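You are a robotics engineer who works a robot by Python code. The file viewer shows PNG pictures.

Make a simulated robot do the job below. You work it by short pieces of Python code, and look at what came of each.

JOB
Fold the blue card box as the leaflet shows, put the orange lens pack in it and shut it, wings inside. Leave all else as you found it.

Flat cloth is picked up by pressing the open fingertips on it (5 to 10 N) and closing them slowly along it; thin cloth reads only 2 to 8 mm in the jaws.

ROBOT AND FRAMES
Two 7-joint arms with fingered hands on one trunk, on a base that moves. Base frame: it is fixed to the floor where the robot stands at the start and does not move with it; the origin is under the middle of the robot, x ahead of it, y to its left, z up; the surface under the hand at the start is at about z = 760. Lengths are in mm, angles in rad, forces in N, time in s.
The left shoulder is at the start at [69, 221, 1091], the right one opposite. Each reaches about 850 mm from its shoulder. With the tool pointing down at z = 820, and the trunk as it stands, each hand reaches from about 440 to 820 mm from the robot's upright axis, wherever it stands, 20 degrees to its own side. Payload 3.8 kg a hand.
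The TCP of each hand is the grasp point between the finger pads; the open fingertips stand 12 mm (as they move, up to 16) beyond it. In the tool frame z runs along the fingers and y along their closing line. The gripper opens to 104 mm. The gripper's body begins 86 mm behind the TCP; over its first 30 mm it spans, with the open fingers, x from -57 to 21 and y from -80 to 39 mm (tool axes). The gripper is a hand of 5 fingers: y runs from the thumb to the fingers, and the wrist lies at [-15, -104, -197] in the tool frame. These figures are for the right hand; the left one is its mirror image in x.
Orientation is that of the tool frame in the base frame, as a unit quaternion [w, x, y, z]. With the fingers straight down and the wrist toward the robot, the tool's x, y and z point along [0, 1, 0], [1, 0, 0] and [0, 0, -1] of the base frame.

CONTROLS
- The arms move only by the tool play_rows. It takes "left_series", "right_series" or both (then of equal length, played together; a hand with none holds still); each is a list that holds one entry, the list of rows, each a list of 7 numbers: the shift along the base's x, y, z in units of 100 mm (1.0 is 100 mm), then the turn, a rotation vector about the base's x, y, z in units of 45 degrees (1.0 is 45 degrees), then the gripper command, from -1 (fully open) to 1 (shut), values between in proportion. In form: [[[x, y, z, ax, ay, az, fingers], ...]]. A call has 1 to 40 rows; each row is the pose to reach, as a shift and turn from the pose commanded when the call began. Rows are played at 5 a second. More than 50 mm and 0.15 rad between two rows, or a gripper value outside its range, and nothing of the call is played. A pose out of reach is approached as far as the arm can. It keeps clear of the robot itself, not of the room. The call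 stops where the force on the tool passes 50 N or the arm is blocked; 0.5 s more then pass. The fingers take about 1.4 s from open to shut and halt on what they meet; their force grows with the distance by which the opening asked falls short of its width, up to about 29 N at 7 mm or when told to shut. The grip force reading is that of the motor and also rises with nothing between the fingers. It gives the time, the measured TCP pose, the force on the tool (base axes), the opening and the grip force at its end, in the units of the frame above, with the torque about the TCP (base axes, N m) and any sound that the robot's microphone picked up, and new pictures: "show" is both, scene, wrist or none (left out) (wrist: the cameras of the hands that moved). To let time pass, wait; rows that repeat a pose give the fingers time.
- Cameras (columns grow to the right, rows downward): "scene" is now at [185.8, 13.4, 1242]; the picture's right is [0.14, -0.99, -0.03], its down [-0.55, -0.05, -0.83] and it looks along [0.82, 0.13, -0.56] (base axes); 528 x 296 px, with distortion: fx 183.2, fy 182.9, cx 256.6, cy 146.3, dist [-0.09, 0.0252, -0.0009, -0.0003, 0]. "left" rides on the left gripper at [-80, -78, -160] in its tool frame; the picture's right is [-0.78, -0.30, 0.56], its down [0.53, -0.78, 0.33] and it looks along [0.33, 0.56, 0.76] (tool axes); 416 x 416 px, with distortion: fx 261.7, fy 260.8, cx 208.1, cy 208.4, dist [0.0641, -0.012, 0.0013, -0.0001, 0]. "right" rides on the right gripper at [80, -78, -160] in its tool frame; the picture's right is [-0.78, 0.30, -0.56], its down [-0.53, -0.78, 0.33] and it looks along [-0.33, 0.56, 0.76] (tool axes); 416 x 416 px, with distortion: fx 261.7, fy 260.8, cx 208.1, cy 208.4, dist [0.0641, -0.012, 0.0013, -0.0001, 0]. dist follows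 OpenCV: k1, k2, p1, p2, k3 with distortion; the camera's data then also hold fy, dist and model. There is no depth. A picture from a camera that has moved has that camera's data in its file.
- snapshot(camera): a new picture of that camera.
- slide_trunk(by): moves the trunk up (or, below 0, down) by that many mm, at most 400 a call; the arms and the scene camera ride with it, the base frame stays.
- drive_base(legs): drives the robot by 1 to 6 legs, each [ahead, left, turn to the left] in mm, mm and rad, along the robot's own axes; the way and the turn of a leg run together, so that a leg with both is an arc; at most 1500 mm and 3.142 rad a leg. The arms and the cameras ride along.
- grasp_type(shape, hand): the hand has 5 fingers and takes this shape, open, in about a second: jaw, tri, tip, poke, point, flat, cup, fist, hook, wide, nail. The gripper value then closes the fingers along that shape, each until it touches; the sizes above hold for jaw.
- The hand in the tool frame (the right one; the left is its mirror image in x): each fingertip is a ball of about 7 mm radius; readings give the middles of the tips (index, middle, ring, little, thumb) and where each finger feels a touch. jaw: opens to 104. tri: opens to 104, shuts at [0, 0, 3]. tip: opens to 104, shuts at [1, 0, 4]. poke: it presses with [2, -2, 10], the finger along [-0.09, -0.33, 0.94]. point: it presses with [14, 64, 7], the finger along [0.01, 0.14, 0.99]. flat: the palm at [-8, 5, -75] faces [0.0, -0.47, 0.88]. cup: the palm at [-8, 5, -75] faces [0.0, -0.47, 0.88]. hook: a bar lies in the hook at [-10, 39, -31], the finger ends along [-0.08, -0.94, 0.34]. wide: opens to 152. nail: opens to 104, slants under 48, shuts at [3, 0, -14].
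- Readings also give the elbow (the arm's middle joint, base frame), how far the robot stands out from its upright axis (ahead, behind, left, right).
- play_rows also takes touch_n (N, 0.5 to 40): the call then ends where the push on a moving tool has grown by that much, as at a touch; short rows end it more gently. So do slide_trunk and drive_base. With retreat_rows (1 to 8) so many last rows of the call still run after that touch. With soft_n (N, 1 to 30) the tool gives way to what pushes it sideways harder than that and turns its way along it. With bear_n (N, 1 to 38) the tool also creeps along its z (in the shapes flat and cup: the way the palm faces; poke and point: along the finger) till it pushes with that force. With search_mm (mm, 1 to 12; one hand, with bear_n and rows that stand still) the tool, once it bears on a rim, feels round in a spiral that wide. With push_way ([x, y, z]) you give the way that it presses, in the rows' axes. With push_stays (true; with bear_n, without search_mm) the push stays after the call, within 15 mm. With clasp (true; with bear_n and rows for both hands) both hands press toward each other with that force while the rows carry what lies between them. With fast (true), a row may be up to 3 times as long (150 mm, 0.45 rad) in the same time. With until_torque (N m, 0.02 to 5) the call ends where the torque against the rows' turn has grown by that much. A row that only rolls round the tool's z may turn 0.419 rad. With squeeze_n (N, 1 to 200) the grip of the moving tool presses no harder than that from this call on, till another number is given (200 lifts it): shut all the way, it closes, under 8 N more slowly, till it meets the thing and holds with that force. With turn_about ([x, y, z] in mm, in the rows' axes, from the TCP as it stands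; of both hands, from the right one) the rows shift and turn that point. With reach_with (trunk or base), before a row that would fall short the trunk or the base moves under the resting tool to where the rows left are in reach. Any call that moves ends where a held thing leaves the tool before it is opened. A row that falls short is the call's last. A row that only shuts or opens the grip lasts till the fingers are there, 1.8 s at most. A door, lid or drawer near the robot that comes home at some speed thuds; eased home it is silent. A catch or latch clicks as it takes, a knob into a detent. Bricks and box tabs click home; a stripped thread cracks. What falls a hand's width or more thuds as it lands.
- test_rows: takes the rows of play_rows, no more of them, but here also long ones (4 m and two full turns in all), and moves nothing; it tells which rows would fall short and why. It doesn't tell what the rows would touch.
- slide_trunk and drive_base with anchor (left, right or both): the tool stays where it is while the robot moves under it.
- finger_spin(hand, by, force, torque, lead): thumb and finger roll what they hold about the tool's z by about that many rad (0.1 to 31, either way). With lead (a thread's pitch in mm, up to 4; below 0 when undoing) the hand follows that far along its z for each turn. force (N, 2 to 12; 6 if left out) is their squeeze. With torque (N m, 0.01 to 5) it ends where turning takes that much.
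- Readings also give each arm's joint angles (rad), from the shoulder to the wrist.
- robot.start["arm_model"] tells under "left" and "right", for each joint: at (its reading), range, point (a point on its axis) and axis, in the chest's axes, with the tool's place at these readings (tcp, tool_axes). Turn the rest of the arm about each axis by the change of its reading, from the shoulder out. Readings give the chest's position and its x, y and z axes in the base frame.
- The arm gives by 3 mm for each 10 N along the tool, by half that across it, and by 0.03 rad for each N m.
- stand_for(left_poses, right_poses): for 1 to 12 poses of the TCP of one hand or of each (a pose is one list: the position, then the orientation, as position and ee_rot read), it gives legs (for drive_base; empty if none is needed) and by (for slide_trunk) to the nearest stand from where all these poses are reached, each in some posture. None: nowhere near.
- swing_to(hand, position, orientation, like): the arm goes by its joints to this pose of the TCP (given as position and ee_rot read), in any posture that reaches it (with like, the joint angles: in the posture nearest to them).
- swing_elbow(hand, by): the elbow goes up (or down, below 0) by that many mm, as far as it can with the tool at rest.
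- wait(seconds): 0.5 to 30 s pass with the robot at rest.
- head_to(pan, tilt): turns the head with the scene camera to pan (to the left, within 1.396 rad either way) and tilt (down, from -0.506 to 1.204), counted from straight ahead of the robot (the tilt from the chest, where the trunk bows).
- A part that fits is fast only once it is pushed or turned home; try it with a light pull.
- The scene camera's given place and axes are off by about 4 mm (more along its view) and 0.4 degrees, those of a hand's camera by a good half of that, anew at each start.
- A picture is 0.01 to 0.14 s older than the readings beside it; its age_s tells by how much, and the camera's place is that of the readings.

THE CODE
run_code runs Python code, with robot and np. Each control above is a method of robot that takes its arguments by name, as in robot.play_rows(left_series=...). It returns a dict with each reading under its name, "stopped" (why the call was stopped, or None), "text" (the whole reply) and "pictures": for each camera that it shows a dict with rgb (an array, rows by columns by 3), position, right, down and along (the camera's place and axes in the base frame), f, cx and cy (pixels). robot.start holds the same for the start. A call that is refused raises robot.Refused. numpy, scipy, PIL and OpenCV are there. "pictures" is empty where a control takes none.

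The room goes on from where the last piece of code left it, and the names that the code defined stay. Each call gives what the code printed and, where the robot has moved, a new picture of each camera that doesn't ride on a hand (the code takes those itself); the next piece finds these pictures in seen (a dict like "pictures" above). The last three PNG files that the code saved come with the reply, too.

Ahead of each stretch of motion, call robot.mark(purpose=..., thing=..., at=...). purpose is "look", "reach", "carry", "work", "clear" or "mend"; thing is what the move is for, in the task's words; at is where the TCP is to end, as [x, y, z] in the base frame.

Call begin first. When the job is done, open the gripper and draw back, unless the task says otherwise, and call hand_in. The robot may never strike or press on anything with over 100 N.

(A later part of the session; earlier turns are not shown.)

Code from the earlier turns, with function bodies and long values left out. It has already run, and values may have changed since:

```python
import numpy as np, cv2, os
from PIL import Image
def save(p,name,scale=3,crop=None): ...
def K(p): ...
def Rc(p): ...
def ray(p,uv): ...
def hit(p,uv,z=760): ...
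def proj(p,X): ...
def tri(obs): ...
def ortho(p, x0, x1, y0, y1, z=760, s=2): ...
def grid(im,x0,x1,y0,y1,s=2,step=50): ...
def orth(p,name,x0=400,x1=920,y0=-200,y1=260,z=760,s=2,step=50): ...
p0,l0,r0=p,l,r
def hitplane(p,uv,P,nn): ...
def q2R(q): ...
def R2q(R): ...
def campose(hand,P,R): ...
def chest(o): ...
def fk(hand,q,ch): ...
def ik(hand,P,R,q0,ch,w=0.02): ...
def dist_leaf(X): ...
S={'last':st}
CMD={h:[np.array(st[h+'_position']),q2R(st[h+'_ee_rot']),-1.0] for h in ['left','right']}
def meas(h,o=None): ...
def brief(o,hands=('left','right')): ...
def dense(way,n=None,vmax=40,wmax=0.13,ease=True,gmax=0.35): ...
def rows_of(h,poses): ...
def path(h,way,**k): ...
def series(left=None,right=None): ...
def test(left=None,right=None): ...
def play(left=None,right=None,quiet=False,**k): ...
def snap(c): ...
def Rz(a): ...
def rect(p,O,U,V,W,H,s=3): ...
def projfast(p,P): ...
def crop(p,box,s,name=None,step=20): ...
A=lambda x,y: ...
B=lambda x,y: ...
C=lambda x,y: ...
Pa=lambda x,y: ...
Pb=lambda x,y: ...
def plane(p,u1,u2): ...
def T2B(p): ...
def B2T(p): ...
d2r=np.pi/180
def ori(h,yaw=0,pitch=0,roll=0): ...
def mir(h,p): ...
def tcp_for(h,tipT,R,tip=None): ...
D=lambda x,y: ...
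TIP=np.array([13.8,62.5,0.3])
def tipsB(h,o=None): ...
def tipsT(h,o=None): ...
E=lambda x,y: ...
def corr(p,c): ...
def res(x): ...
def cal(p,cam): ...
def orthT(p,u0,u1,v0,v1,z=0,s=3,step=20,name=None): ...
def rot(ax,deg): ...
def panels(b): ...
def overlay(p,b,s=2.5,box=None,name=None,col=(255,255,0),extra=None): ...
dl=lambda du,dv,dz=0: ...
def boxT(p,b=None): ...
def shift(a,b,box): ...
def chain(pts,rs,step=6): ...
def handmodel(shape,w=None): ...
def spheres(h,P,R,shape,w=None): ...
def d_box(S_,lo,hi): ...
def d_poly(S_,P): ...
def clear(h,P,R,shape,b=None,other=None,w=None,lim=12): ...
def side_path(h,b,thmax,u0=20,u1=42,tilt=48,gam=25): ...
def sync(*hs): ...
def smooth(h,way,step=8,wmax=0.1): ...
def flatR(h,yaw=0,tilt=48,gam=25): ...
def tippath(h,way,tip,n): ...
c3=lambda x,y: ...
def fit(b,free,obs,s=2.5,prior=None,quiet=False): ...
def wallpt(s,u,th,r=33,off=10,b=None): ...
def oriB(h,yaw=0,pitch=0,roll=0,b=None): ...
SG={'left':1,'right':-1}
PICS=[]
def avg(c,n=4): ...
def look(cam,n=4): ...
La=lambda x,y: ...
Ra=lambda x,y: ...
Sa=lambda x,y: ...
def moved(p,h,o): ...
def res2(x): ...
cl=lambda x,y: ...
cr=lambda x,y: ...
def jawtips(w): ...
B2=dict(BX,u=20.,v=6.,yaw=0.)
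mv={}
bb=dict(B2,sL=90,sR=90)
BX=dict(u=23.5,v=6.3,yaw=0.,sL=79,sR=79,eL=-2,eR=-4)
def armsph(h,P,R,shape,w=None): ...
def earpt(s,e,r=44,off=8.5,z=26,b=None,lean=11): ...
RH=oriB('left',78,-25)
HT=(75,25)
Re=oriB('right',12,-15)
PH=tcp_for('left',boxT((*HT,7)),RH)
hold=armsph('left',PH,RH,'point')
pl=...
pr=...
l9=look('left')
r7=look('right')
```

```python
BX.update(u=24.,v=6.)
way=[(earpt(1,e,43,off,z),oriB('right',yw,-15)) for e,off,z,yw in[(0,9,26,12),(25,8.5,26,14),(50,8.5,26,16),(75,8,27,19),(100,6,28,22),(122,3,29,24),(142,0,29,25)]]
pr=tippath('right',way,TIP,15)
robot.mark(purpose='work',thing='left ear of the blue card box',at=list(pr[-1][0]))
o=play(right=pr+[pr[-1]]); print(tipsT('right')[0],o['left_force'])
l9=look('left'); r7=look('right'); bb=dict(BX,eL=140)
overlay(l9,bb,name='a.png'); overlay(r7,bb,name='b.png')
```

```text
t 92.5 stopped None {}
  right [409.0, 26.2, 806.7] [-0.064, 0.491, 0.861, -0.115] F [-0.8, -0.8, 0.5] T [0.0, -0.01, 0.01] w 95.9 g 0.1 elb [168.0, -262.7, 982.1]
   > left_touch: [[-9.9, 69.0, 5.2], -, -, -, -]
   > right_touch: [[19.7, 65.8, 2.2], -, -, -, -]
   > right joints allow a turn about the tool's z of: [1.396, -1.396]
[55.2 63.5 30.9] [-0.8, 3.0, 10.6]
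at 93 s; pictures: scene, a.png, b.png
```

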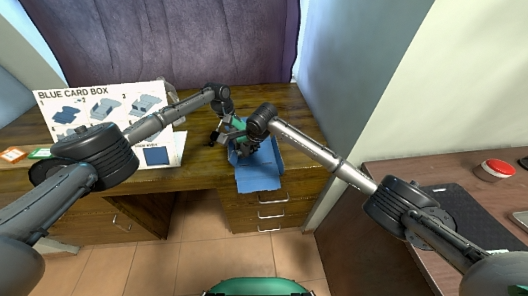

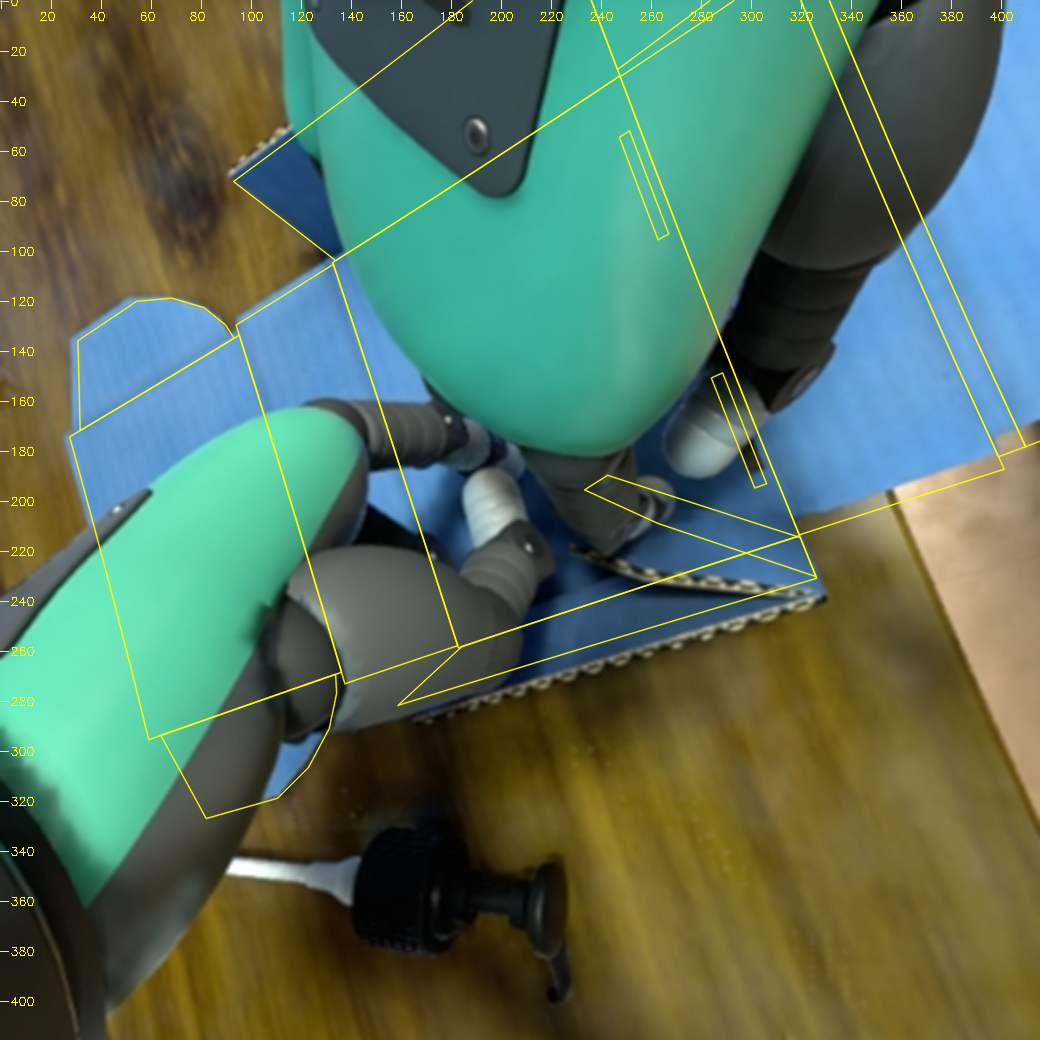

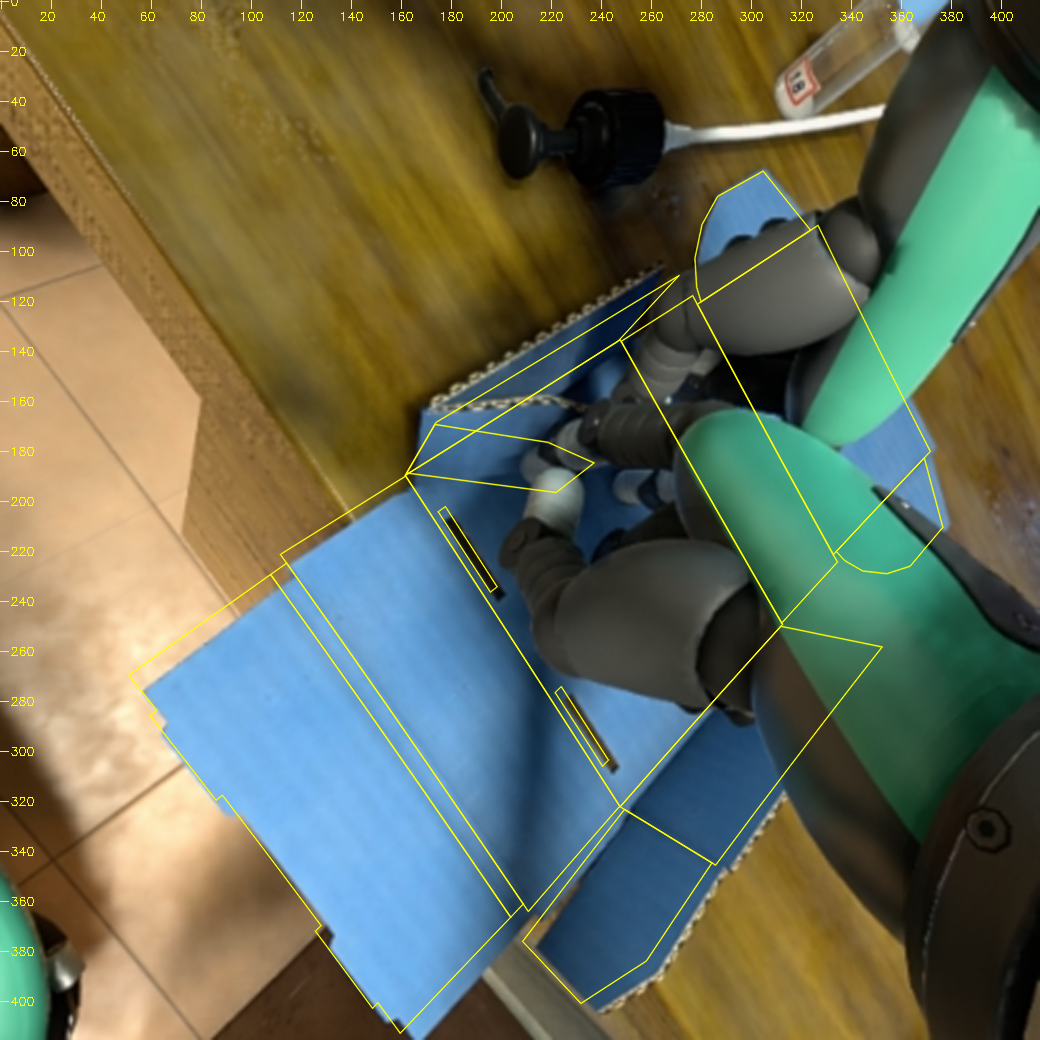

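```python
way=[(earpt(1,e,43,off,z),oriB('right',yw,-15)) for e,off,z,yw in[(118,6,29,24),(95,9,28,22),(70,12,28,20)]]
way+=[(boxT((-62,-20,28)),oriB('right',20,-16)),(boxT((-78,-70,28)),oriB('right',20,-17)),(boxT((-72,-102,27)),oriB('right',20,-18)),(boxT((-44,-106,26)),oriB('right',20,-18))]
P0=list(CMD['right'])
a=tippath('right',way[:3],TIP,6); CMD['right']=list(a[-1]); b_=tippath('right',way[3:],TIP,11); CMD['right']=list(b_[-1])
c_=tippath('right',[(earpt(-1,e,43,off,z),oriB('right',yw,-19)) for e,off,z,yw in[(0,9,26,20),(25,8.5,26,20),(50,8.5,26,18),(75,8,27,16),(100,6,28,14),(122,3,29,12),(142,0,30,10)]],TIP,15); CMD['right']=P0
hold=armsph('left',*meas('left'),'point')
print([clear('right',P,R,'point',dict(BX,eL=82),hold,lim=12) for P,R,g in b_]); print(clear('right',*c_[-1][:2],'point',dict(BX,eL=82,eR=150,sR=72),hold,lim=14))
robot.mark(purpose='reach',thing='right ear of the blue card box',at=list(b_[-1][0]))
o=play(right=a+b_)
l9=look('left'); overlay(l9,dict(BX,eL=82),name='a.png')
robot.mark(purpose='work',thing='right ear of the blue card box',at=list(c_[-1][0]))
o=play(right=c_+[c_[-1]]); print(tipsT('right')[0],o['left_force'])
l9=look('left'); r7=look('right'); bb=dict(BX,eL=82,eR=145)
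overlay(l9,bb,name='b.png'); overlay(r7,bb,name='c.png')
```

```text
['', '', '', '', '', '', '', '', '', '', '']
i-eR:-0.3
t 96.7 stopped None {}
  right [346.2, -140.0, 806.1] [-0.081, 0.523, 0.837, -0.135] F [1.2, -0.2, -0.4] T [0.01, 0.02, -0.01] w 95.9 g 0.1 elb [90.3, -403.6, 989.9]
   > left_touch: [[-10.7, 70.0, 5.1], -, -, -, -]
   > right joints allow a turn about the tool's z of: [1.047, -3.142]
t 100.5 stopped None {}
  right [414.4, -73.9, 811.5] [-0.1, 0.591, 0.789, -0.132] F [-0.4, 0.9, 1.0] T [0.06, -0.05, 0.05] w 0.0 g 0.0 elb [148.6, -320.9, 979.8]
   > left_touch: [[-11.2, 71.9, 3.8], -, -, -, -]
   > right_touch: [[10.3, 71.7, 3.9], -, -, -, -]
   > right joints allow a turn about the tool's z of: [1.745, -1.745]
[ 61.7 -50.1  31.2] [1.0, -2.6, 7.5]
at 101 s; pictures: scene, a.png, b.png, c.png
```

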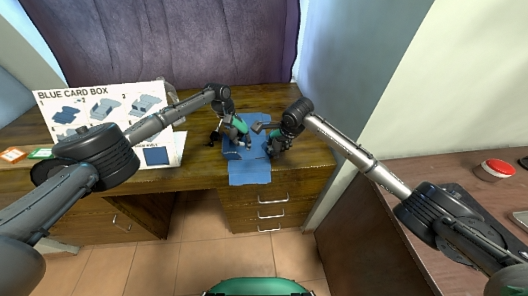

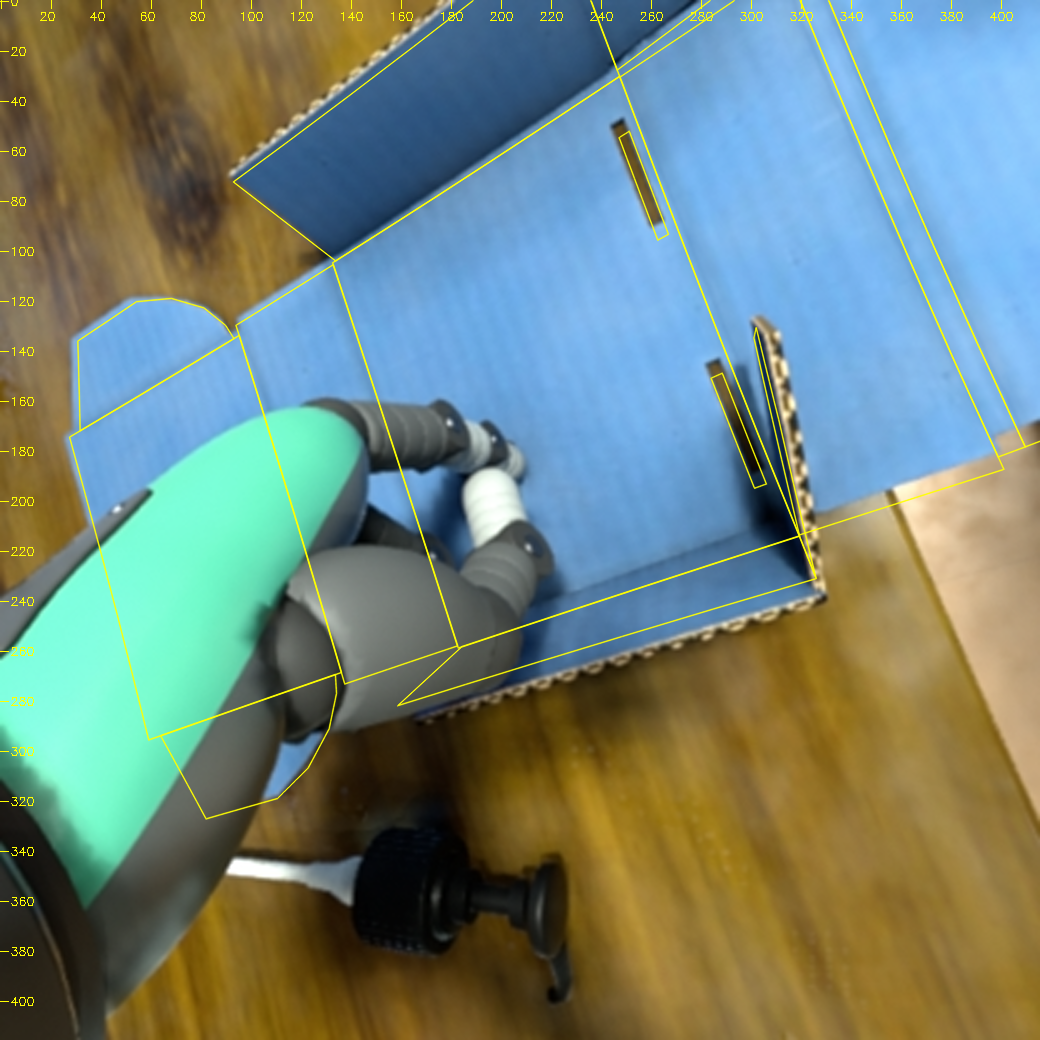

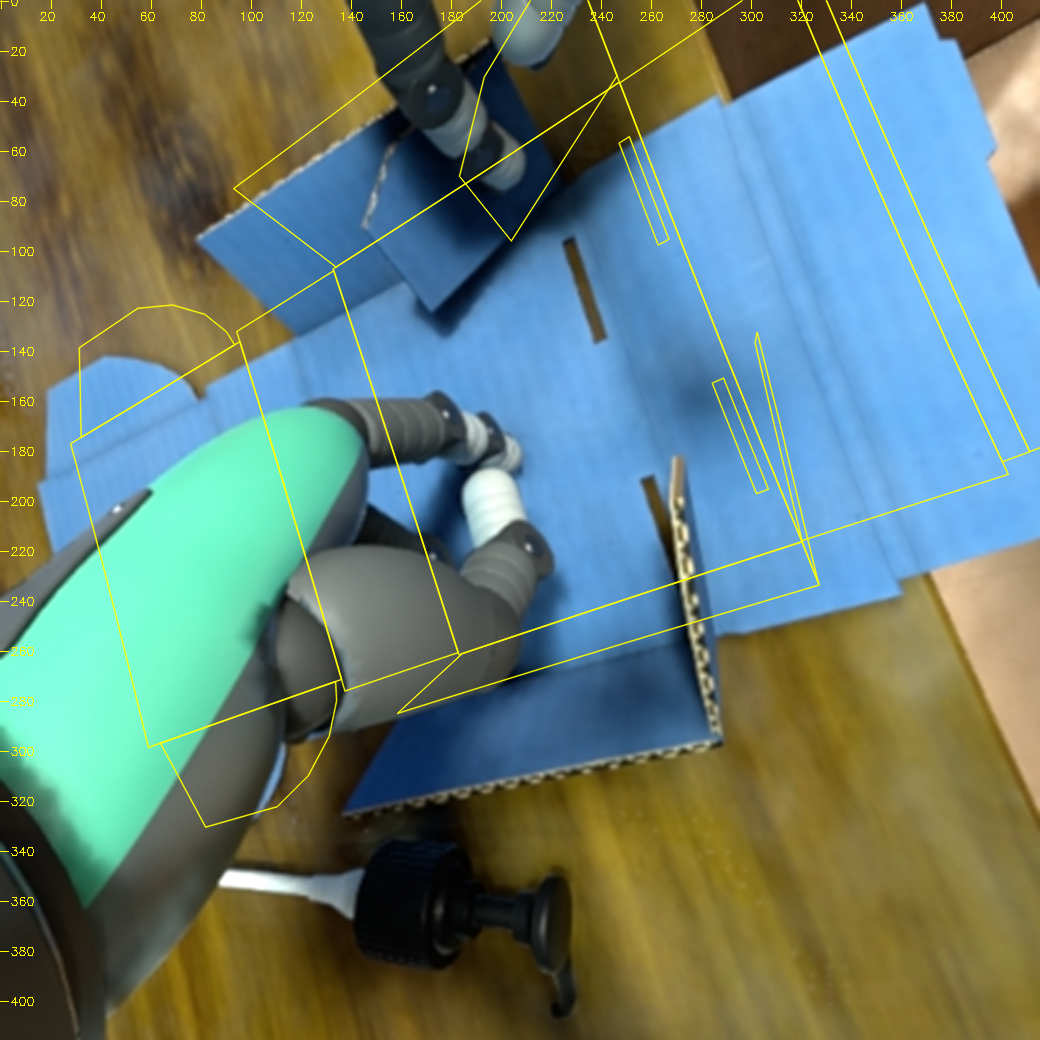

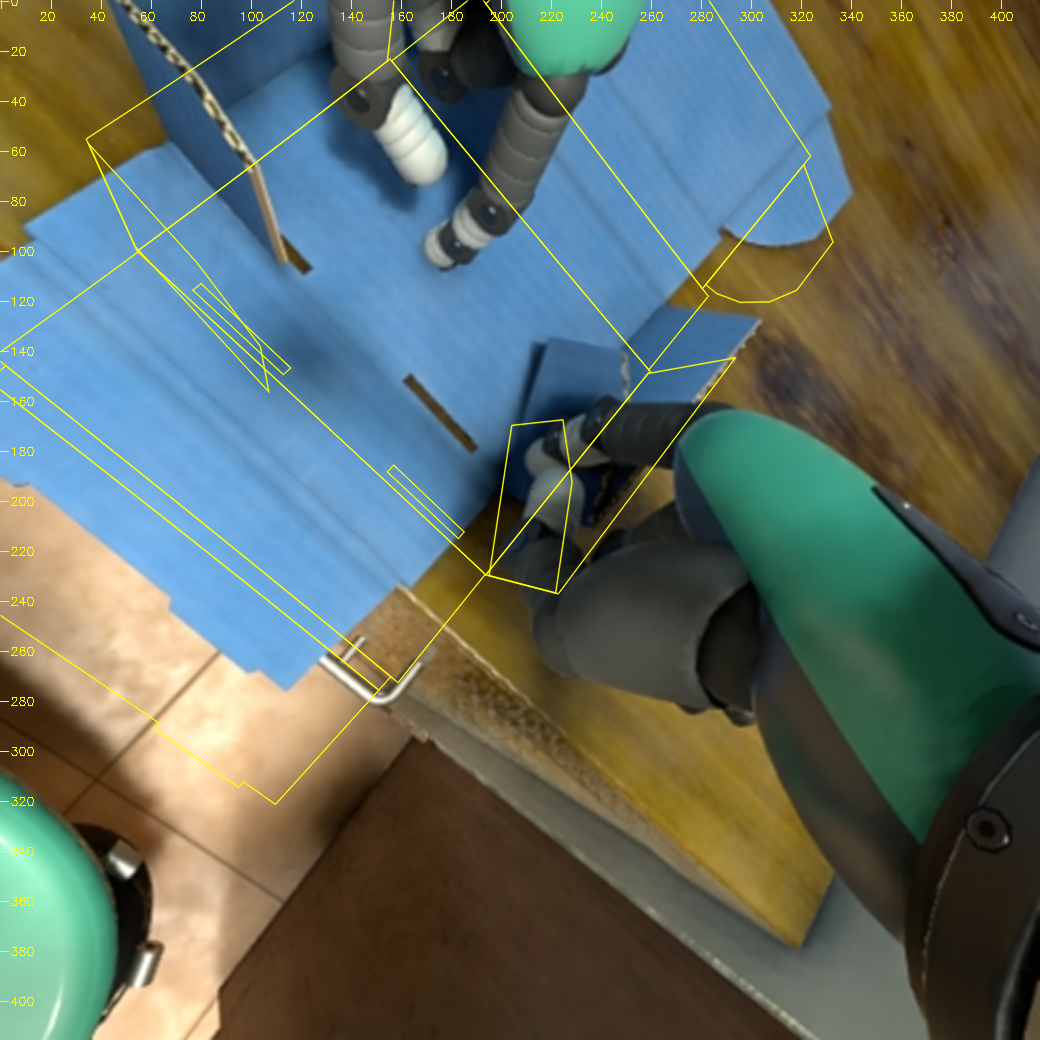

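```python
print(o['text'])
BX=fit(dict(BX,u=55,v=30,eL=80,eR=130),['u','v','yaw','sL','sR','eL','eR'],[(l9,'slotR',2,(562,240)),(l9,'slotR',0,(606,340)),(l9,'slotL',1,(641,479)),(l9,'sL',2,(343,812)),(l9,'sL',3,(720,741)),(l9,'sR',2,(197,239)),(l9,'eR',4,(435,313)),(l9,'eR',3,(364,229)),(l9,'eL',4,(678,457)),(l9,'f',2,(902,595)),(l9,'f',3,(719,95)),
 (r7,'slotR',0,(403,380)),(r7,'slotR',3,(470,452)),(r7,'slotL',1,(312,268)),(r7,'eR',4,(548,338)),(r7,'eL',4,(283,263)),(r7,'sR',2,(759,319)),(r7,'i',11,(286,691))])
overlay(l9,BX,name='a.png'); overlay(r7,BX,name='b.png')
Image.fromarray(np.hstack([orthT(x,120,260,120,230,17,4) for x in (cal(l0,'l'),PICS[-3][2],l9)])).save('c.png')
```

```text
time: 100.5
left_position: [495.7, 96.0, 795.2]
left_ee_rot: [-0.204, 0.966, 0.154, -0.034]
left_force: [1.0, -2.6, 7.5]
left_still pressing with: 10
left_torque: [-0.64, -0.15, 0.03]
left_gripper_width: 0.0
left_grip_force: 0.1
left_shape: point
left_fingertips: [[-13.5, 65.3, -0.3], [10.4, -7.1, -57.1], [24.6, -10.2, -62.5], [37.2, -9.9, -65.5], [-17.9, 31.4, -26.9]]
left_touch: [[-11.2, 71.9, 3.8], -, -, -, -]
left_joint angles: [1.335, 0.255, -1.354, 0.836, 1.389, -1.257, -0.721]
left_elbow: [218.9, 266.7, 1069.5]
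right_position: [414.4, -73.9, 811.5]
right_ee_rot: [-0.1, 0.591, 0.789, -0.132]
right_force: [-0.4, 0.9, 1.0]
right_torque: [0.06, -0.05, 0.05]
right_gripper_width: 0.0
right_grip_force: 0.0
right_shape: point
right_fingertips: [[13.3, 66.2, -1.4], [-10.6, -7.1, -56.2], [-24.5, -10.8, -62.0], [-37.4, -9.4, -66.0], [17.8, 30.8, -26.6]]
right_touch: [[10.3, 71.7, 3.9], -, -, -, -]
right_joint angles: [0.89, 0.429, -0.899, 1.585, 0.686, -1.513, 0.527]
right_elbow: [148.6, -320.9, 979.8]
right joints allow a turn about the tool's z of: [1.745, -1.745]
trunk travel left (down, up): [-245.0, 212.0]
robot x, y, heading: [-101.3, -1.0, -0.002]
stands out: [672.0, 365.0, 340.0, 400.0]
chest position: [-96.0, -0.6, 1172.4]
chest axes: [[0.993, 0.0, -0.1181], [0.0001, 1.0, 0.0003], [0.1181, -0.0003, 0.993]]
head pan, tilt: [0.0, 0.721]
{'u': 54.1, 'v': 25.4, 'yaw': -2.0, 'sL': 67.9, 'sR': 59.9, 'eL': 80.7, 'eR': 146.6} res [-0.5, 0.9, -0.9, -0.6, -0.7, -0.0, -2.4, 1.8, 0.3, -1.1, -2.2, 0.2, 0.2, -2.6, 2.7, -1.4, -0.6, 0.6, -0.4, -1.7, -1.1, 0.4, -0.8, -0.1, -0.7, -0.1, -0.8, 0.5, -0.6, 3.0, -1.3, 0.1, -0.8, -0.8, -1.2, -0.3]
at 101 s; pictures: a.png, b.png, c.png
```

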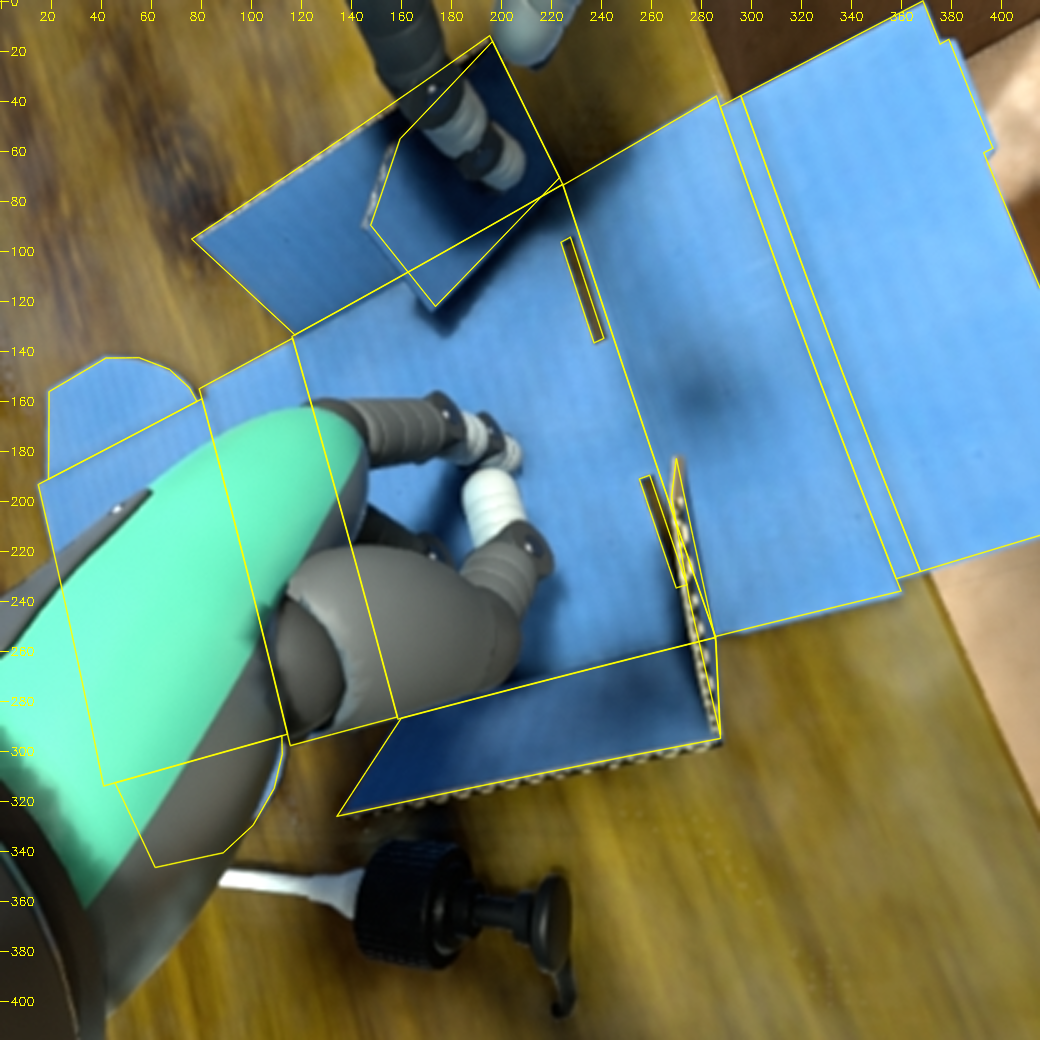

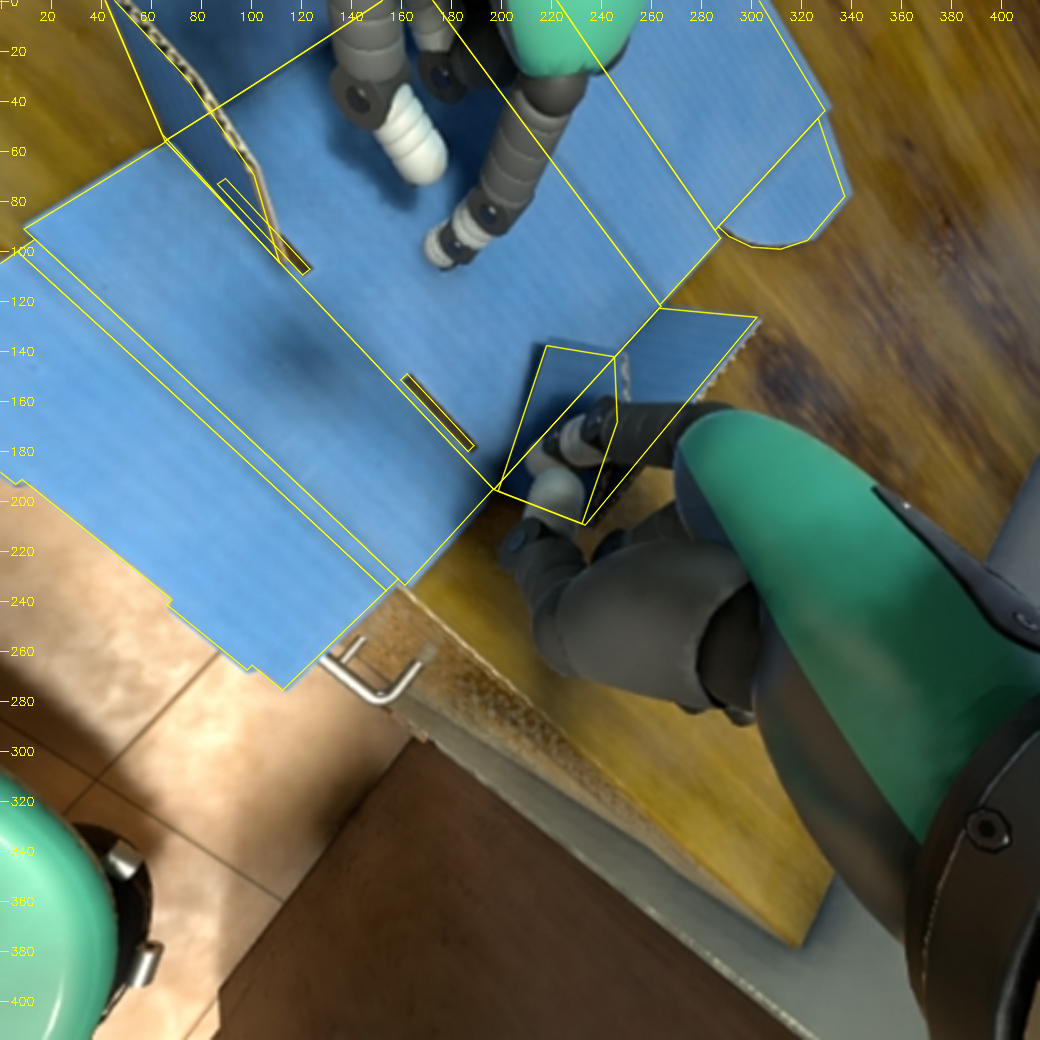

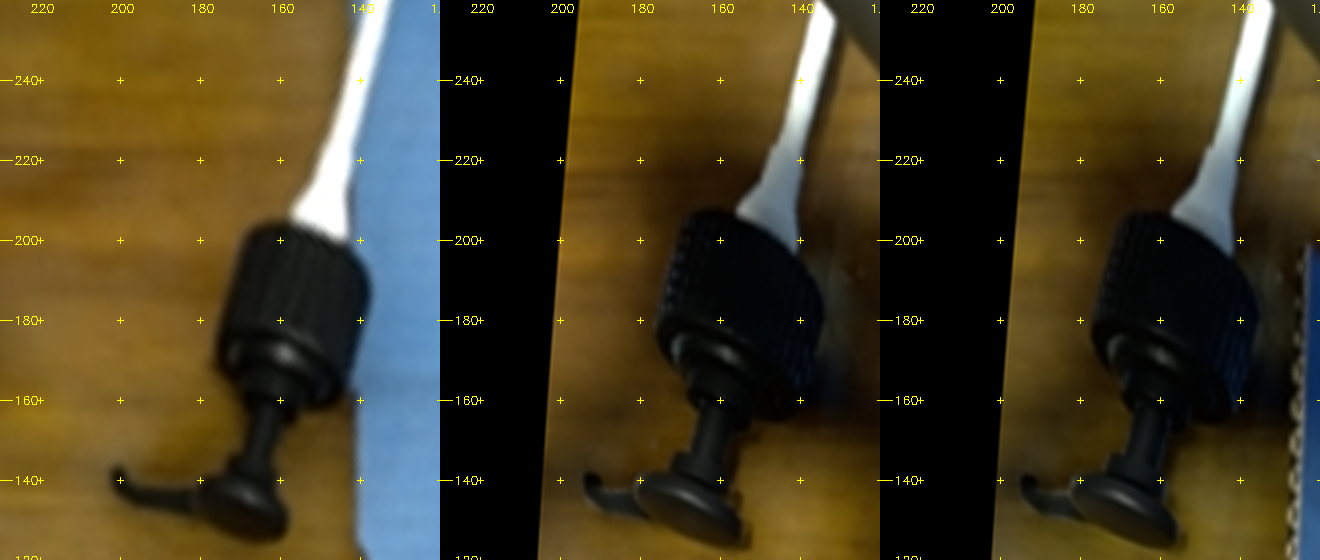

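```python
from scipy.optimize import minimize
def chain2(a):
    ph,t,i=a; P=[np.array([0,1.5])]
    for L,an in ((51,ph),(6,ph+t),(46.5,ph+t+i)): P.append(P[-1]+L*np.array([-np.cos(an*d2r),np.sin(an*d2r)]))
    return np.array(P)
def jaw2(T,p,w):
    """finger and thumb circles (u,z,r) for a TCP at T, pitch p, opening w"""
    m=handmodel('jaw',w); c,s=np.cos(p*d2r),np.sin(p*d2r); out=[]
    for k in ('m','t'):
        X=m[k]; out.append(np.c_[T[0]+X[:,1]*c+X[:,2]*s,T[1]+X[:,1]*s-X[:,2]*c,X[:,3]])
    return out
def sdist(P,C):
    best=np.full(len(C),1e9); rr=np.zeros(len(C)); seg=np.zeros(len(C),int)
    for j,(a,b) in enumerate(zip(P[:-1],P[1:])):
        e=b-a; t=np.clip((C[:,:2]-a)@e/(e@e),0,1); d=np.linalg.norm(C[:,:2]-a-t[:,None]*e,axis=1)
        m=d<best; best[m]=d[m]; rr[m]=t[m]*np.linalg.norm(e); seg[m]=j
    return best-C[:,2]-1.5,rr,seg
def sim(poses,y0=15,h=.38,verbose=True):
    a=np.zeros(3); mx=np.zeros(3); k=np.array([3.9,3.75,3.75]); out=[]
    def En(x):
        rest=np.maximum(0,(1-h)*(mx-y0)); th=np.maximum(mx,y0); e0=th-rest
        d=np.minimum(x,th)-rest; ex=np.maximum(0,x-th)
        return (k*(.5*d*d+e0*ex+.5*h*ex*ex)).sum()*d2r
    prev=poses[0]
    for n,ps in enumerate(poses):
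        for f in np.linspace(0,1,5)[1:]:
            q=np.array(prev)*(1-f)+np.array(ps)*f; F,Tb=jaw2(q[:2],q[2],q[3]); C=np.vstack([F,Tb])
            def obj(x):
                d=sdist(chain2(x),C)[0]; return En(x)+1.5*np.minimum(0,d[:len(F)].min())**2+1.5*np.minimum(0,d[len(F):].min())**2+5*max(0,x[0]-90)**2
            a=minimize(obj,a,method='Nelder-Mead',options=dict(initial_simplex=a+np.vstack([np.zeros(3),np.eye(3)]),xatol=.05,fatol=.005)).x; mx=np.maximum(mx,a)
        prev=ps; P=chain2(a); d,rr,seg=sdist(P,F); j=d.argmin(); d2,r2_,s2_=sdist(P,Tb); j2=d2.argmin()
        out.append(a.copy())
        if verbose: print(n,np.round(ps),'ang',a.round(),'finger d%.1f seg%d r%.0f (circle %d/%d)'%(d[j],seg[j],rr[j],j,len(F)-1),'thumb d%.1f seg%d r%.0f'%(d2[j2],s2_[j2],r2_[j2]),'tip',F[-1,:2].round(),'thumb',Tb[-1,:2].round())
    return out
def byfinger(f,p,w):
    F,_=jaw2((0,0),p,w); return (f[0]-F[-1,0],f[1]-F[-1,1],p,w)
def bythumb(t,p,w):
    _,T_=jaw2((0,0),p,w); return (t[0]-T_[-1,0],t[1]-T_[-1,1],p,w)
W1=[byfinger(f,p,42) for f,p in[((-120,-2),54),((-105,-19),54),((-100,-8),54),((-95,8),54),((-88,26),54),((-77,44),54),((-63,59),54),((-47,70),54),((-30,77),54),((-14,77),53),((0,73),50)]]
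W1+=[bythumb(t,p,w) for t,p,w in[((-27,35),42,42),((-18,40),30,42),((-10,41),18,42),((-9,41),3,40),((-9,40),-10,36),((-9,37),-15,24),((-9,35),-15,11)]]
for y0,h in((15,.38),(3,.45)): print(y0,h); sim(W1,y0,h)
```

```text
15 0.38
0 [-142.  -20.   54.   42.] ang [0. 0. 0.] finger d8.4 seg2 r46 (circle 16/16) thumb d61.4 seg2 r46 tip [-120.   -2.] thumb [-155.  -46.]
1 [-127.  -37.   54.   42.] ang [0. 0. 0.] finger d3.1 seg2 r46 (circle 12/16) thumb d64.0 seg2 r46 tip [-105.  -19.] thumb [-140.  -63.]
2 [-122.  -26.   54.   42.] ang [4. 2. 2.] finger d-0.1 seg2 r46 (circle 11/16) thumb d61.6 seg2 r46 tip [-100.   -8.] thumb [-135.  -52.]
3 [-117.  -10.   54.   42.] ang [11.  6.  5.] finger d-0.2 seg2 r46 (circle 11/16) thumb d62.0 seg2 r46 tip [-95.   8.] thumb [-130.  -36.]
4 [-110.    8.   54.   42.] ang [18.  9.  8.] finger d-0.2 seg2 r46 (circle 11/16) thumb d61.7 seg2 r46 tip [-88.  26.] thumb [-123.  -18.]
5 [-99.  26.  54.  42.] ang [28. 11. 10.] finger d-0.3 seg2 r47 (circle 11/16) thumb d57.8 seg2 r18 tip [-77.  44.] thumb [-112.    0.]
6 [-85.  41.  54.  42.] ang [41. 11.  9.] finger d-0.4 seg2 r27 (circle 16/16) thumb d51.6 seg2 r6 tip [-63.  59.] thumb [-98.  15.]
7 [-69.  52.  54.  42.] ang [53. 12. 10.] finger d-0.5 seg2 r25 (circle 16/16) thumb d45.1 seg1 r6 tip [-47.  70.] thumb [-82.  26.]
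8 [-52.  59.  54.  42.] ang [66. 14. 11.] finger d-0.6 seg2 r23 (circle 16/16) thumb d37.8 seg0 r51 tip [-30.  77.] thumb [-65.  33.]
9 [-37.  59.  53.  42.] ang [78. 14. 11.] finger d-0.7 seg2 r18 (circle 16/16) thumb d33.4 seg0 r42 tip [-14.  77.] thumb [-50.  34.]
10 [-24.  56.  50.  42.] ang [90. 15. 10.] finger d-1.0 seg2 r13 (circle 16/16) thumb d29.4 seg0 r30 tip [-0. 73.] thumb [-38.  32.]
11 [-9. 57. 42. 42.] ang [90. 41. 25.] finger d-1.4 seg2 r17 (circle 16/16) thumb d18.5 seg0 r33 tip [16. 71.] thumb [-27.  35.]
12 [ 4. 58. 30. 42.] ang [76. 54. 47.] finger d-0.8 seg2 r41 (circle 16/16) thumb d-0.2 seg0 r42 tip [32. 66.] thumb [-18.  40.]
13 [15. 54. 18. 42.] ang [87. 55. 48.] finger d-0.8 seg2 r41 (circle 16/16) thumb d-0.6 seg0 r40 tip [44. 56.] thumb [-10.  41.]
14 [18. 47.  3. 40.] ang [89. 63. 57.] finger d-0.9 seg2 r42 (circle 16/16) thumb d-0.7 seg0 r50 tip [45. 41.] thumb [-9. 41.]
15 [ 16.  40. -10.  36.] ang [90. 72. 65.] finger d-1.0 seg2 r42 (circle 15/15) thumb d-2.0 seg0 r51 tip [40. 29.] thumb [-9. 40.]
16 [ 10.  36. -15.  24.] ang [90. 80. 76.] finger d-1.4 seg2 r35 (circle 15/15) thumb d-2.3 seg0 r51 tip [27. 25.] thumb [-9. 37.]
17 [  4.  35. -15.  11.] ang [89. 88. 87.] finger d-1.9 seg2 r27 (circle 15/15) thumb d-1.9 seg0 r51 tip [15. 26.] thumb [-9. 35.]
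3 0.45
0 [-142.  -20.   54.   42.] ang [0. 0. 0.] finger d8.4 seg2 r46 (circle 16/16) thumb d61.4 seg2 r46 tip [-120.   -2.] thumb [-155.  -46.]
1 [-127.  -37.   54.   42.] ang [0. 0. 0.] finger d3.1 seg2 r46 (circle 12/16) thumb d64.0 seg2 r46 tip [-105.  -19.] thumb [-140.  -63.]
2 [-122.  -26.   54.   42.] ang [5. 2. 2.] finger d-0.1 seg2 r46 (circle 11/16) thumb d61.6 seg2 r46 tip [-100.   -8.] thumb [-135.  -52.]
3 [-117.  -10.   54.   42.] ang [12.  5.  4.] finger d-0.1 seg2 r47 (circle 11/16) thumb d62.1 seg2 r47 tip [-95.   8.] thumb [-130.  -36.]
4 [-110.    8.   54.   42.] ang [19.  9.  8.] finger d-0.1 seg2 r46 (circle 11/16) thumb d61.9 seg2 r46 tip [-88.  26.] thumb [-123.  -18.]
5 [-99.  26.  54.  42.] ang [26. 13. 11.] finger d-0.2 seg2 r44 (circle 12/16) thumb d57.0 seg2 r17 tip [-77.  44.] thumb [-112.    0.]
6 [-85.  41.  54.  42.] ang [38. 15. 12.] finger d-0.3 seg2 r28 (circle 16/16) thumb d49.9 seg2 r3 tip [-63.  59.] thumb [-98.  15.]
7 [-69.  52.  54.  42.] ang [48. 20. 15.] finger d-0.4 seg2 r26 (circle 16/16) thumb d41.2 seg1 r5 tip [-47.  70.] thumb [-82.  26.]
8 [-52.  59.  54.  42.] ang [58. 25. 20.] finger d-0.5 seg2 r25 (circle 16/16) thumb d31.2 seg0 r51 tip [-30.  77.] thumb [-65.  33.]
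9 [-37.  59.  53.  42.] ang [63. 35. 28.] finger d-0.7 seg2 r24 (circle 16/16) thumb d21.4 seg0 r51 tip [-14.  77.] thumb [-50.  34.]
10 [-24.  56.  50.  42.] ang [53. 52. 46.] finger d-0.7 seg2 r37 (circle 16/16) thumb d3.9 seg0 r47 tip [-0. 73.] thumb [-38.  32.]
11 [-9. 57. 42. 42.] ang [62. 54. 49.] finger d-0.7 seg2 r41 (circle 16/16) thumb d-0.3 seg0 r42 tip [16. 71.] thumb [-27.  35.]
12 [ 4. 58. 30. 42.] ang [76. 53. 48.] finger d-0.7 seg2 r41 (circle 16/16) thumb d-0.5 seg0 r42 tip [32. 66.] thumb [-18.  40.]
13 [15. 54. 18. 42.] ang [87. 55. 50.] finger d-0.7 seg2 r41 (circle 16/16) thumb d-0.7 seg0 r40 tip [44. 56.] thumb [-10.  41.]
14 [18. 47.  3. 40.] ang [89. 63. 58.] finger d-0.8 seg2 r43 (circle 16/16) thumb d-0.8 seg0 r50 tip [45. 41.] thumb [-9. 41.]
15 [ 16.  40. -10.  36.] ang [90. 71. 67.] finger d-0.9 seg2 r42 (circle 15/15) thumb d-2.0 seg0 r51 tip [40. 29.] thumb [-9. 40.]
16 [ 10.  36. -15.  24.] ang [90. 79. 76.] finger d-1.3 seg2 r35 (circle 15/15) thumb d-2.3 seg0 r51 tip [27. 25.] thumb [-9. 37.]
17 [  4.  35. -15.  11.] ang [89. 88. 87.] finger d-1.9 seg2 r27 (circle 15/15) thumb d-1.9 seg0 r51 tip [15. 26.] thumb [-9. 35.]
at 101 s; pictures: none, as the robot has not moved
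```

```python
w0=33
W1=[byfinger(f,p,w0) for f,p in[((-124,0),58),((-108,-20),58),((-102,-9),58),((-96,8),58),((-88,26),58),((-77,44),58),((-63,60),58),((-47,72),58),((-30,80),58),((-12,80),56),((2,75),52)]]
W1+=[bythumb(t,p,w) for t,p,w in[((-21,38),43,w0),((-14,40),31,w0),((-10,41),18,w0),((-9,41),4,w0),((-9,40),-8,29),((-9,37),-14,20),((-9,35),-15,11)]]
for y0,h in((15,.38),(3,.45)): print(y0,h); A_=sim(W1,y0,h)
VR=-15
def jawpose(q,b=None,v=None,yaw=0):
    return (T2B(boxT((q[0],VR if v is None else v,q[1]),b)),oriB('right',yaw,q[2],b=b),1-2*q[3]/104.)
RH2=oriB('left',68,-22); HT2=(80,24); PH2=tcp_for('left',boxT((*HT2,8)),RH2)
hold=armsph('left',PH2,RH2,'point'); print(ik('left',PH2,RH2,S['last']['left_joint angles'],chest(S['last']))); print(clear('left',PH2,RH2,'point',dict(BX,sR=70,eR=80,f=90,t=70,i=65),lim=20))
for q,a in zip(W1,A_):
    P,R,g=jawpose(q); print(np.round(q),clear('right',P,R,'jaw',dict(BX,sL=70,sR=70,eL=85,eR=85),hold,w=q[3],lim=16))
```

```text
15 0.38
0 [-142.  -16.   58.   33.] ang [0. 0. 0.] finger d12.1 seg2 r46 (circle 15/15) thumb d53.6 seg2 r46 tip [-124.    0.] thumb [-151.  -39.]
1 [-126.  -36.   58.   33.] ang [0. 0. 0.] finger d6.3 seg2 r46 (circle 11/15) thumb d59.1 seg2 r46 tip [-108.  -20.] thumb [-135.  -59.]
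2 [-120.  -25.   58.   33.] ang [3. 2. 1.] finger d-0.1 seg2 r46 (circle 11/15) thumb d53.5 seg2 r46 tip [-102.   -9.] thumb [-129.  -48.]
3 [-114.   -8.   58.   33.] ang [10.  6.  5.] finger d-0.2 seg2 r46 (circle 10/15) thumb d54.4 seg2 r46 tip [-96.   8.] thumb [-123.  -31.]
4 [-106.   10.   58.   33.] ang [18. 10.  9.] finger d-0.3 seg2 r47 (circle 10/15) thumb d53.7 seg2 r30 tip [-88.  26.] thumb [-115.  -13.]
5 [-95.  28.  58.  33.] ang [28. 11. 10.] finger d-0.3 seg2 r44 (circle 11/15) thumb d48.4 seg2 r18 tip [-77.  44.] thumb [-104.    5.]
6 [-81.  44.  58.  33.] ang [41. 11.  9.] finger d-0.4 seg2 r28 (circle 15/15) thumb d42.1 seg2 r8 tip [-63.  60.] thumb [-90.  21.]
7 [-65.  56.  58.  33.] ang [53. 13. 10.] finger d-0.5 seg2 r27 (circle 15/15) thumb d35.1 seg1 r6 tip [-47.  72.] thumb [-74.  33.]
8 [-48.  64.  58.  33.] ang [65. 15. 12.] finger d-0.6 seg2 r26 (circle 15/15) thumb d27.5 seg1 r0 tip [-30.  80.] thumb [-57.  41.]
9 [-31.  64.  56.  33.] ang [78. 16. 12.] finger d-0.7 seg2 r21 (circle 15/15) thumb d22.5 seg0 r48 tip [-12.  80.] thumb [-40.  42.]
10 [-18.  61.  52.  33.] ang [90. 17. 11.] finger d-0.9 seg2 r15 (circle 15/15) thumb d20.4 seg0 r38 tip [ 2. 75.] thumb [-29.  40.]
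11 [-7. 57. 43. 33.] ang [90. 44. 25.] finger d-1.7 seg2 r14 (circle 15/15) thumb d12.5 seg0 r36 tip [15. 68.] thumb [-21.  38.]
12 [ 4. 56. 31. 33.] ang [81. 55. 46.] finger d-1.1 seg2 r31 (circle 15/15) thumb d-0.4 seg0 r40 tip [28. 62.] thumb [-14.  40.]
13 [11. 53. 18. 33.] ang [87. 60. 51.] finger d-1.1 seg2 r33 (circle 15/15) thumb d-0.8 seg0 r40 tip [35. 53.] thumb [-10.  41.]
14 [14. 47.  4. 33.] ang [88. 66. 59.] finger d-1.1 seg2 r36 (circle 15/15) thumb d-1.1 seg0 r40 tip [38. 42.] thumb [-9. 41.]
15 [13. 41. -8. 29.] ang [90. 74. 68.] finger d-1.2 seg2 r35 (circle 15/15) thumb d-1.2 seg0 r51 tip [33. 32.] thumb [-9. 40.]
16 [  8.  37. -14.  20.] ang [90. 82. 78.] finger d-1.5 seg2 r31 (circle 15/15) thumb d-1.8 seg0 r51 tip [23. 26.] thumb [-9. 37.]
17 [  4.  35. -15.  11.] ang [89. 88. 87.] finger d-1.9 seg2 r27 (circle 15/15) thumb d-1.9 seg0 r51 tip [15. 26.] thumb [-9. 35.]
3 0.45
0 [-142.  -16.   58.   33.] ang [0. 0. 0.] finger d12.1 seg2 r46 (circle 15/15) thumb d53.6 seg2 r46 tip [-124.    0.] thumb [-151.  -39.]
1 [-126.  -36.   58.   33.] ang [0. 0. 0.] finger d6.3 seg2 r46 (circle 11/15) thumb d59.1 seg2 r46 tip [-108.  -20.] thumb [-135.  -59.]
2 [-120.  -25.   58.   33.] ang [3. 2. 1.] finger d-0.1 seg2 r46 (circle 11/15) thumb d53.5 seg2 r46 tip [-102.   -9.] thumb [-129.  -48.]
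3 [-114.   -8.   58.   33.] ang [11.  5.  4.] finger d-0.1 seg2 r47 (circle 10/15) thumb d54.7 seg2 r47 tip [-96.   8.] thumb [-123.  -31.]
4 [-106.   10.   58.   33.] ang [18.  9.  8.] finger d-0.2 seg2 r47 (circle 10/15) thumb d54.0 seg2 r31 tip [-88.  26.] thumb [-115.  -13.]
5 [-95.  28.  58.  33.] ang [27. 13. 11.] finger d-0.2 seg2 r44 (circle 11/15) thumb d47.6 seg2 r17 tip [-77.  44.] thumb [-104.    5.]
6 [-81.  44.  58.  33.] ang [38. 15. 12.] finger d-0.3 seg2 r28 (circle 15/15) thumb d40.3 seg2 r4 tip [-63.  60.] thumb [-90.  21.]
7 [-65.  56.  58.  33.] ang [48. 21. 17.] finger d-0.4 seg2 r28 (circle 15/15) thumb d30.8 seg1 r6 tip [-47.  72.] thumb [-74.  33.]
8 [-48.  64.  58.  33.] ang [56. 27. 22.] finger d-0.5 seg2 r29 (circle 15/15) thumb d19.7 seg1 r2 tip [-30.  80.] thumb [-57.  41.]
9 [-31.  64.  56.  33.] ang [55. 41. 35.] finger d-0.6 seg2 r34 (circle 15/15) thumb d2.8 seg0 r51 tip [-12.  80.] thumb [-40.  42.]
10 [-18.  61.  52.  33.] ang [63. 47. 40.] finger d-0.8 seg2 r31 (circle 15/15) thumb d-0.2 seg0 r47 tip [ 2. 75.] thumb [-29.  40.]
11 [-7. 57. 43. 33.] ang [71. 52. 45.] finger d-0.9 seg2 r30 (circle 15/15) thumb d-0.4 seg0 r41 tip [15. 68.] thumb [-21.  38.]
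12 [ 4. 56. 31. 33.] ang [81. 54. 48.] finger d-0.9 seg2 r31 (circle 15/15) thumb d-0.7 seg0 r40 tip [28. 62.] thumb [-14.  40.]
13 [11. 53. 18. 33.] ang [87. 59. 52.] finger d-1.0 seg2 r33 (circle 15/15) thumb d-0.9 seg0 r40 tip [35. 53.] thumb [-10.  41.]
14 [14. 47.  4. 33.] ang [88. 65. 60.] finger d-1.0 seg2 r36 (circle 15/15) thumb d-1.1 seg0 r40 tip [38. 42.] thumb [-9. 41.]
15 [13. 41. -8. 29.] ang [90. 73. 68.] finger d-1.1 seg2 r35 (circle 15/15) thumb d-1.2 seg0 r51 tip [33. 32.] thumb [-9. 40.]
16 [  8.  37. -14.  20.] ang [90. 82. 78.] finger d-1.5 seg2 r31 (circle 15/15) thumb d-1.8 seg0 r51 tip [23. 26.] thumb [-9. 37.]
17 [  4.  35. -15.  11.] ang [89. 88. 87.] finger d-1.9 seg2 r27 (circle 15/15) thumb d-1.9 seg0 r51 tip [15. 26.] thumb [-9. 35.]
(array([ 1.34348328,  0.22008066, -1.32401088,  0.66961994,  1.40604659,
       -1.20874034, -0.72494284]), np.float64(0.01050653261523928), np.float64(5.2522794922259036e-05))
i-base:-1.5 i-table:1.0
[-142.  -16.   58.   33.] 
[-126.  -36.   58.   33.] m-i:5.2 i-i:7.2 r-i:7.5
[-120.  -25.   58.   33.] m-i:-5.6 i-i:-3.4 r-i:-3.2 l-i:6.3
[-114.   -8.   58.   33.] m-i:-1.5 i-i:-1.0 r-i:1.1
[-106.   10.   58.   33.] 
[-95.  28.  58.  33.] t-i:-4.0
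[-81.  44.  58.  33.] 
[-65.  56.  58.  33.] 
[-48.  64.  58.  33.] 
[-31.  64.  56.  33.] 
[-18.  61.  52.  33.] 
[-7. 57. 43. 33.] 
[ 4. 56. 31. 33.] 
[11. 53. 18. 33.] t-eR:7.0
[14. 47.  4. 33.] t-eR:6.7 cam-other_cam:10.9
[13. 41. -8. 29.] cam-other_cam:-24.7 t-eR:6.3 wrist-other_cam:19.0 i-other_i:27.6
[  8.  37. -14.  20.] cam-other_cam:-39.3 t-eR:5.4 wrist-other_cam:11.1 cam-other_wrist:24.3 i-other_i:29.5 cam-other_fore:31.7
[  4.  35. -15.  11.] cam-other_cam:-38.1 t-eR:4.7 wrist-other_cam:11.1 cam-other_wrist:25.8
at 101 s; pictures: none, as the robot has not moved
```

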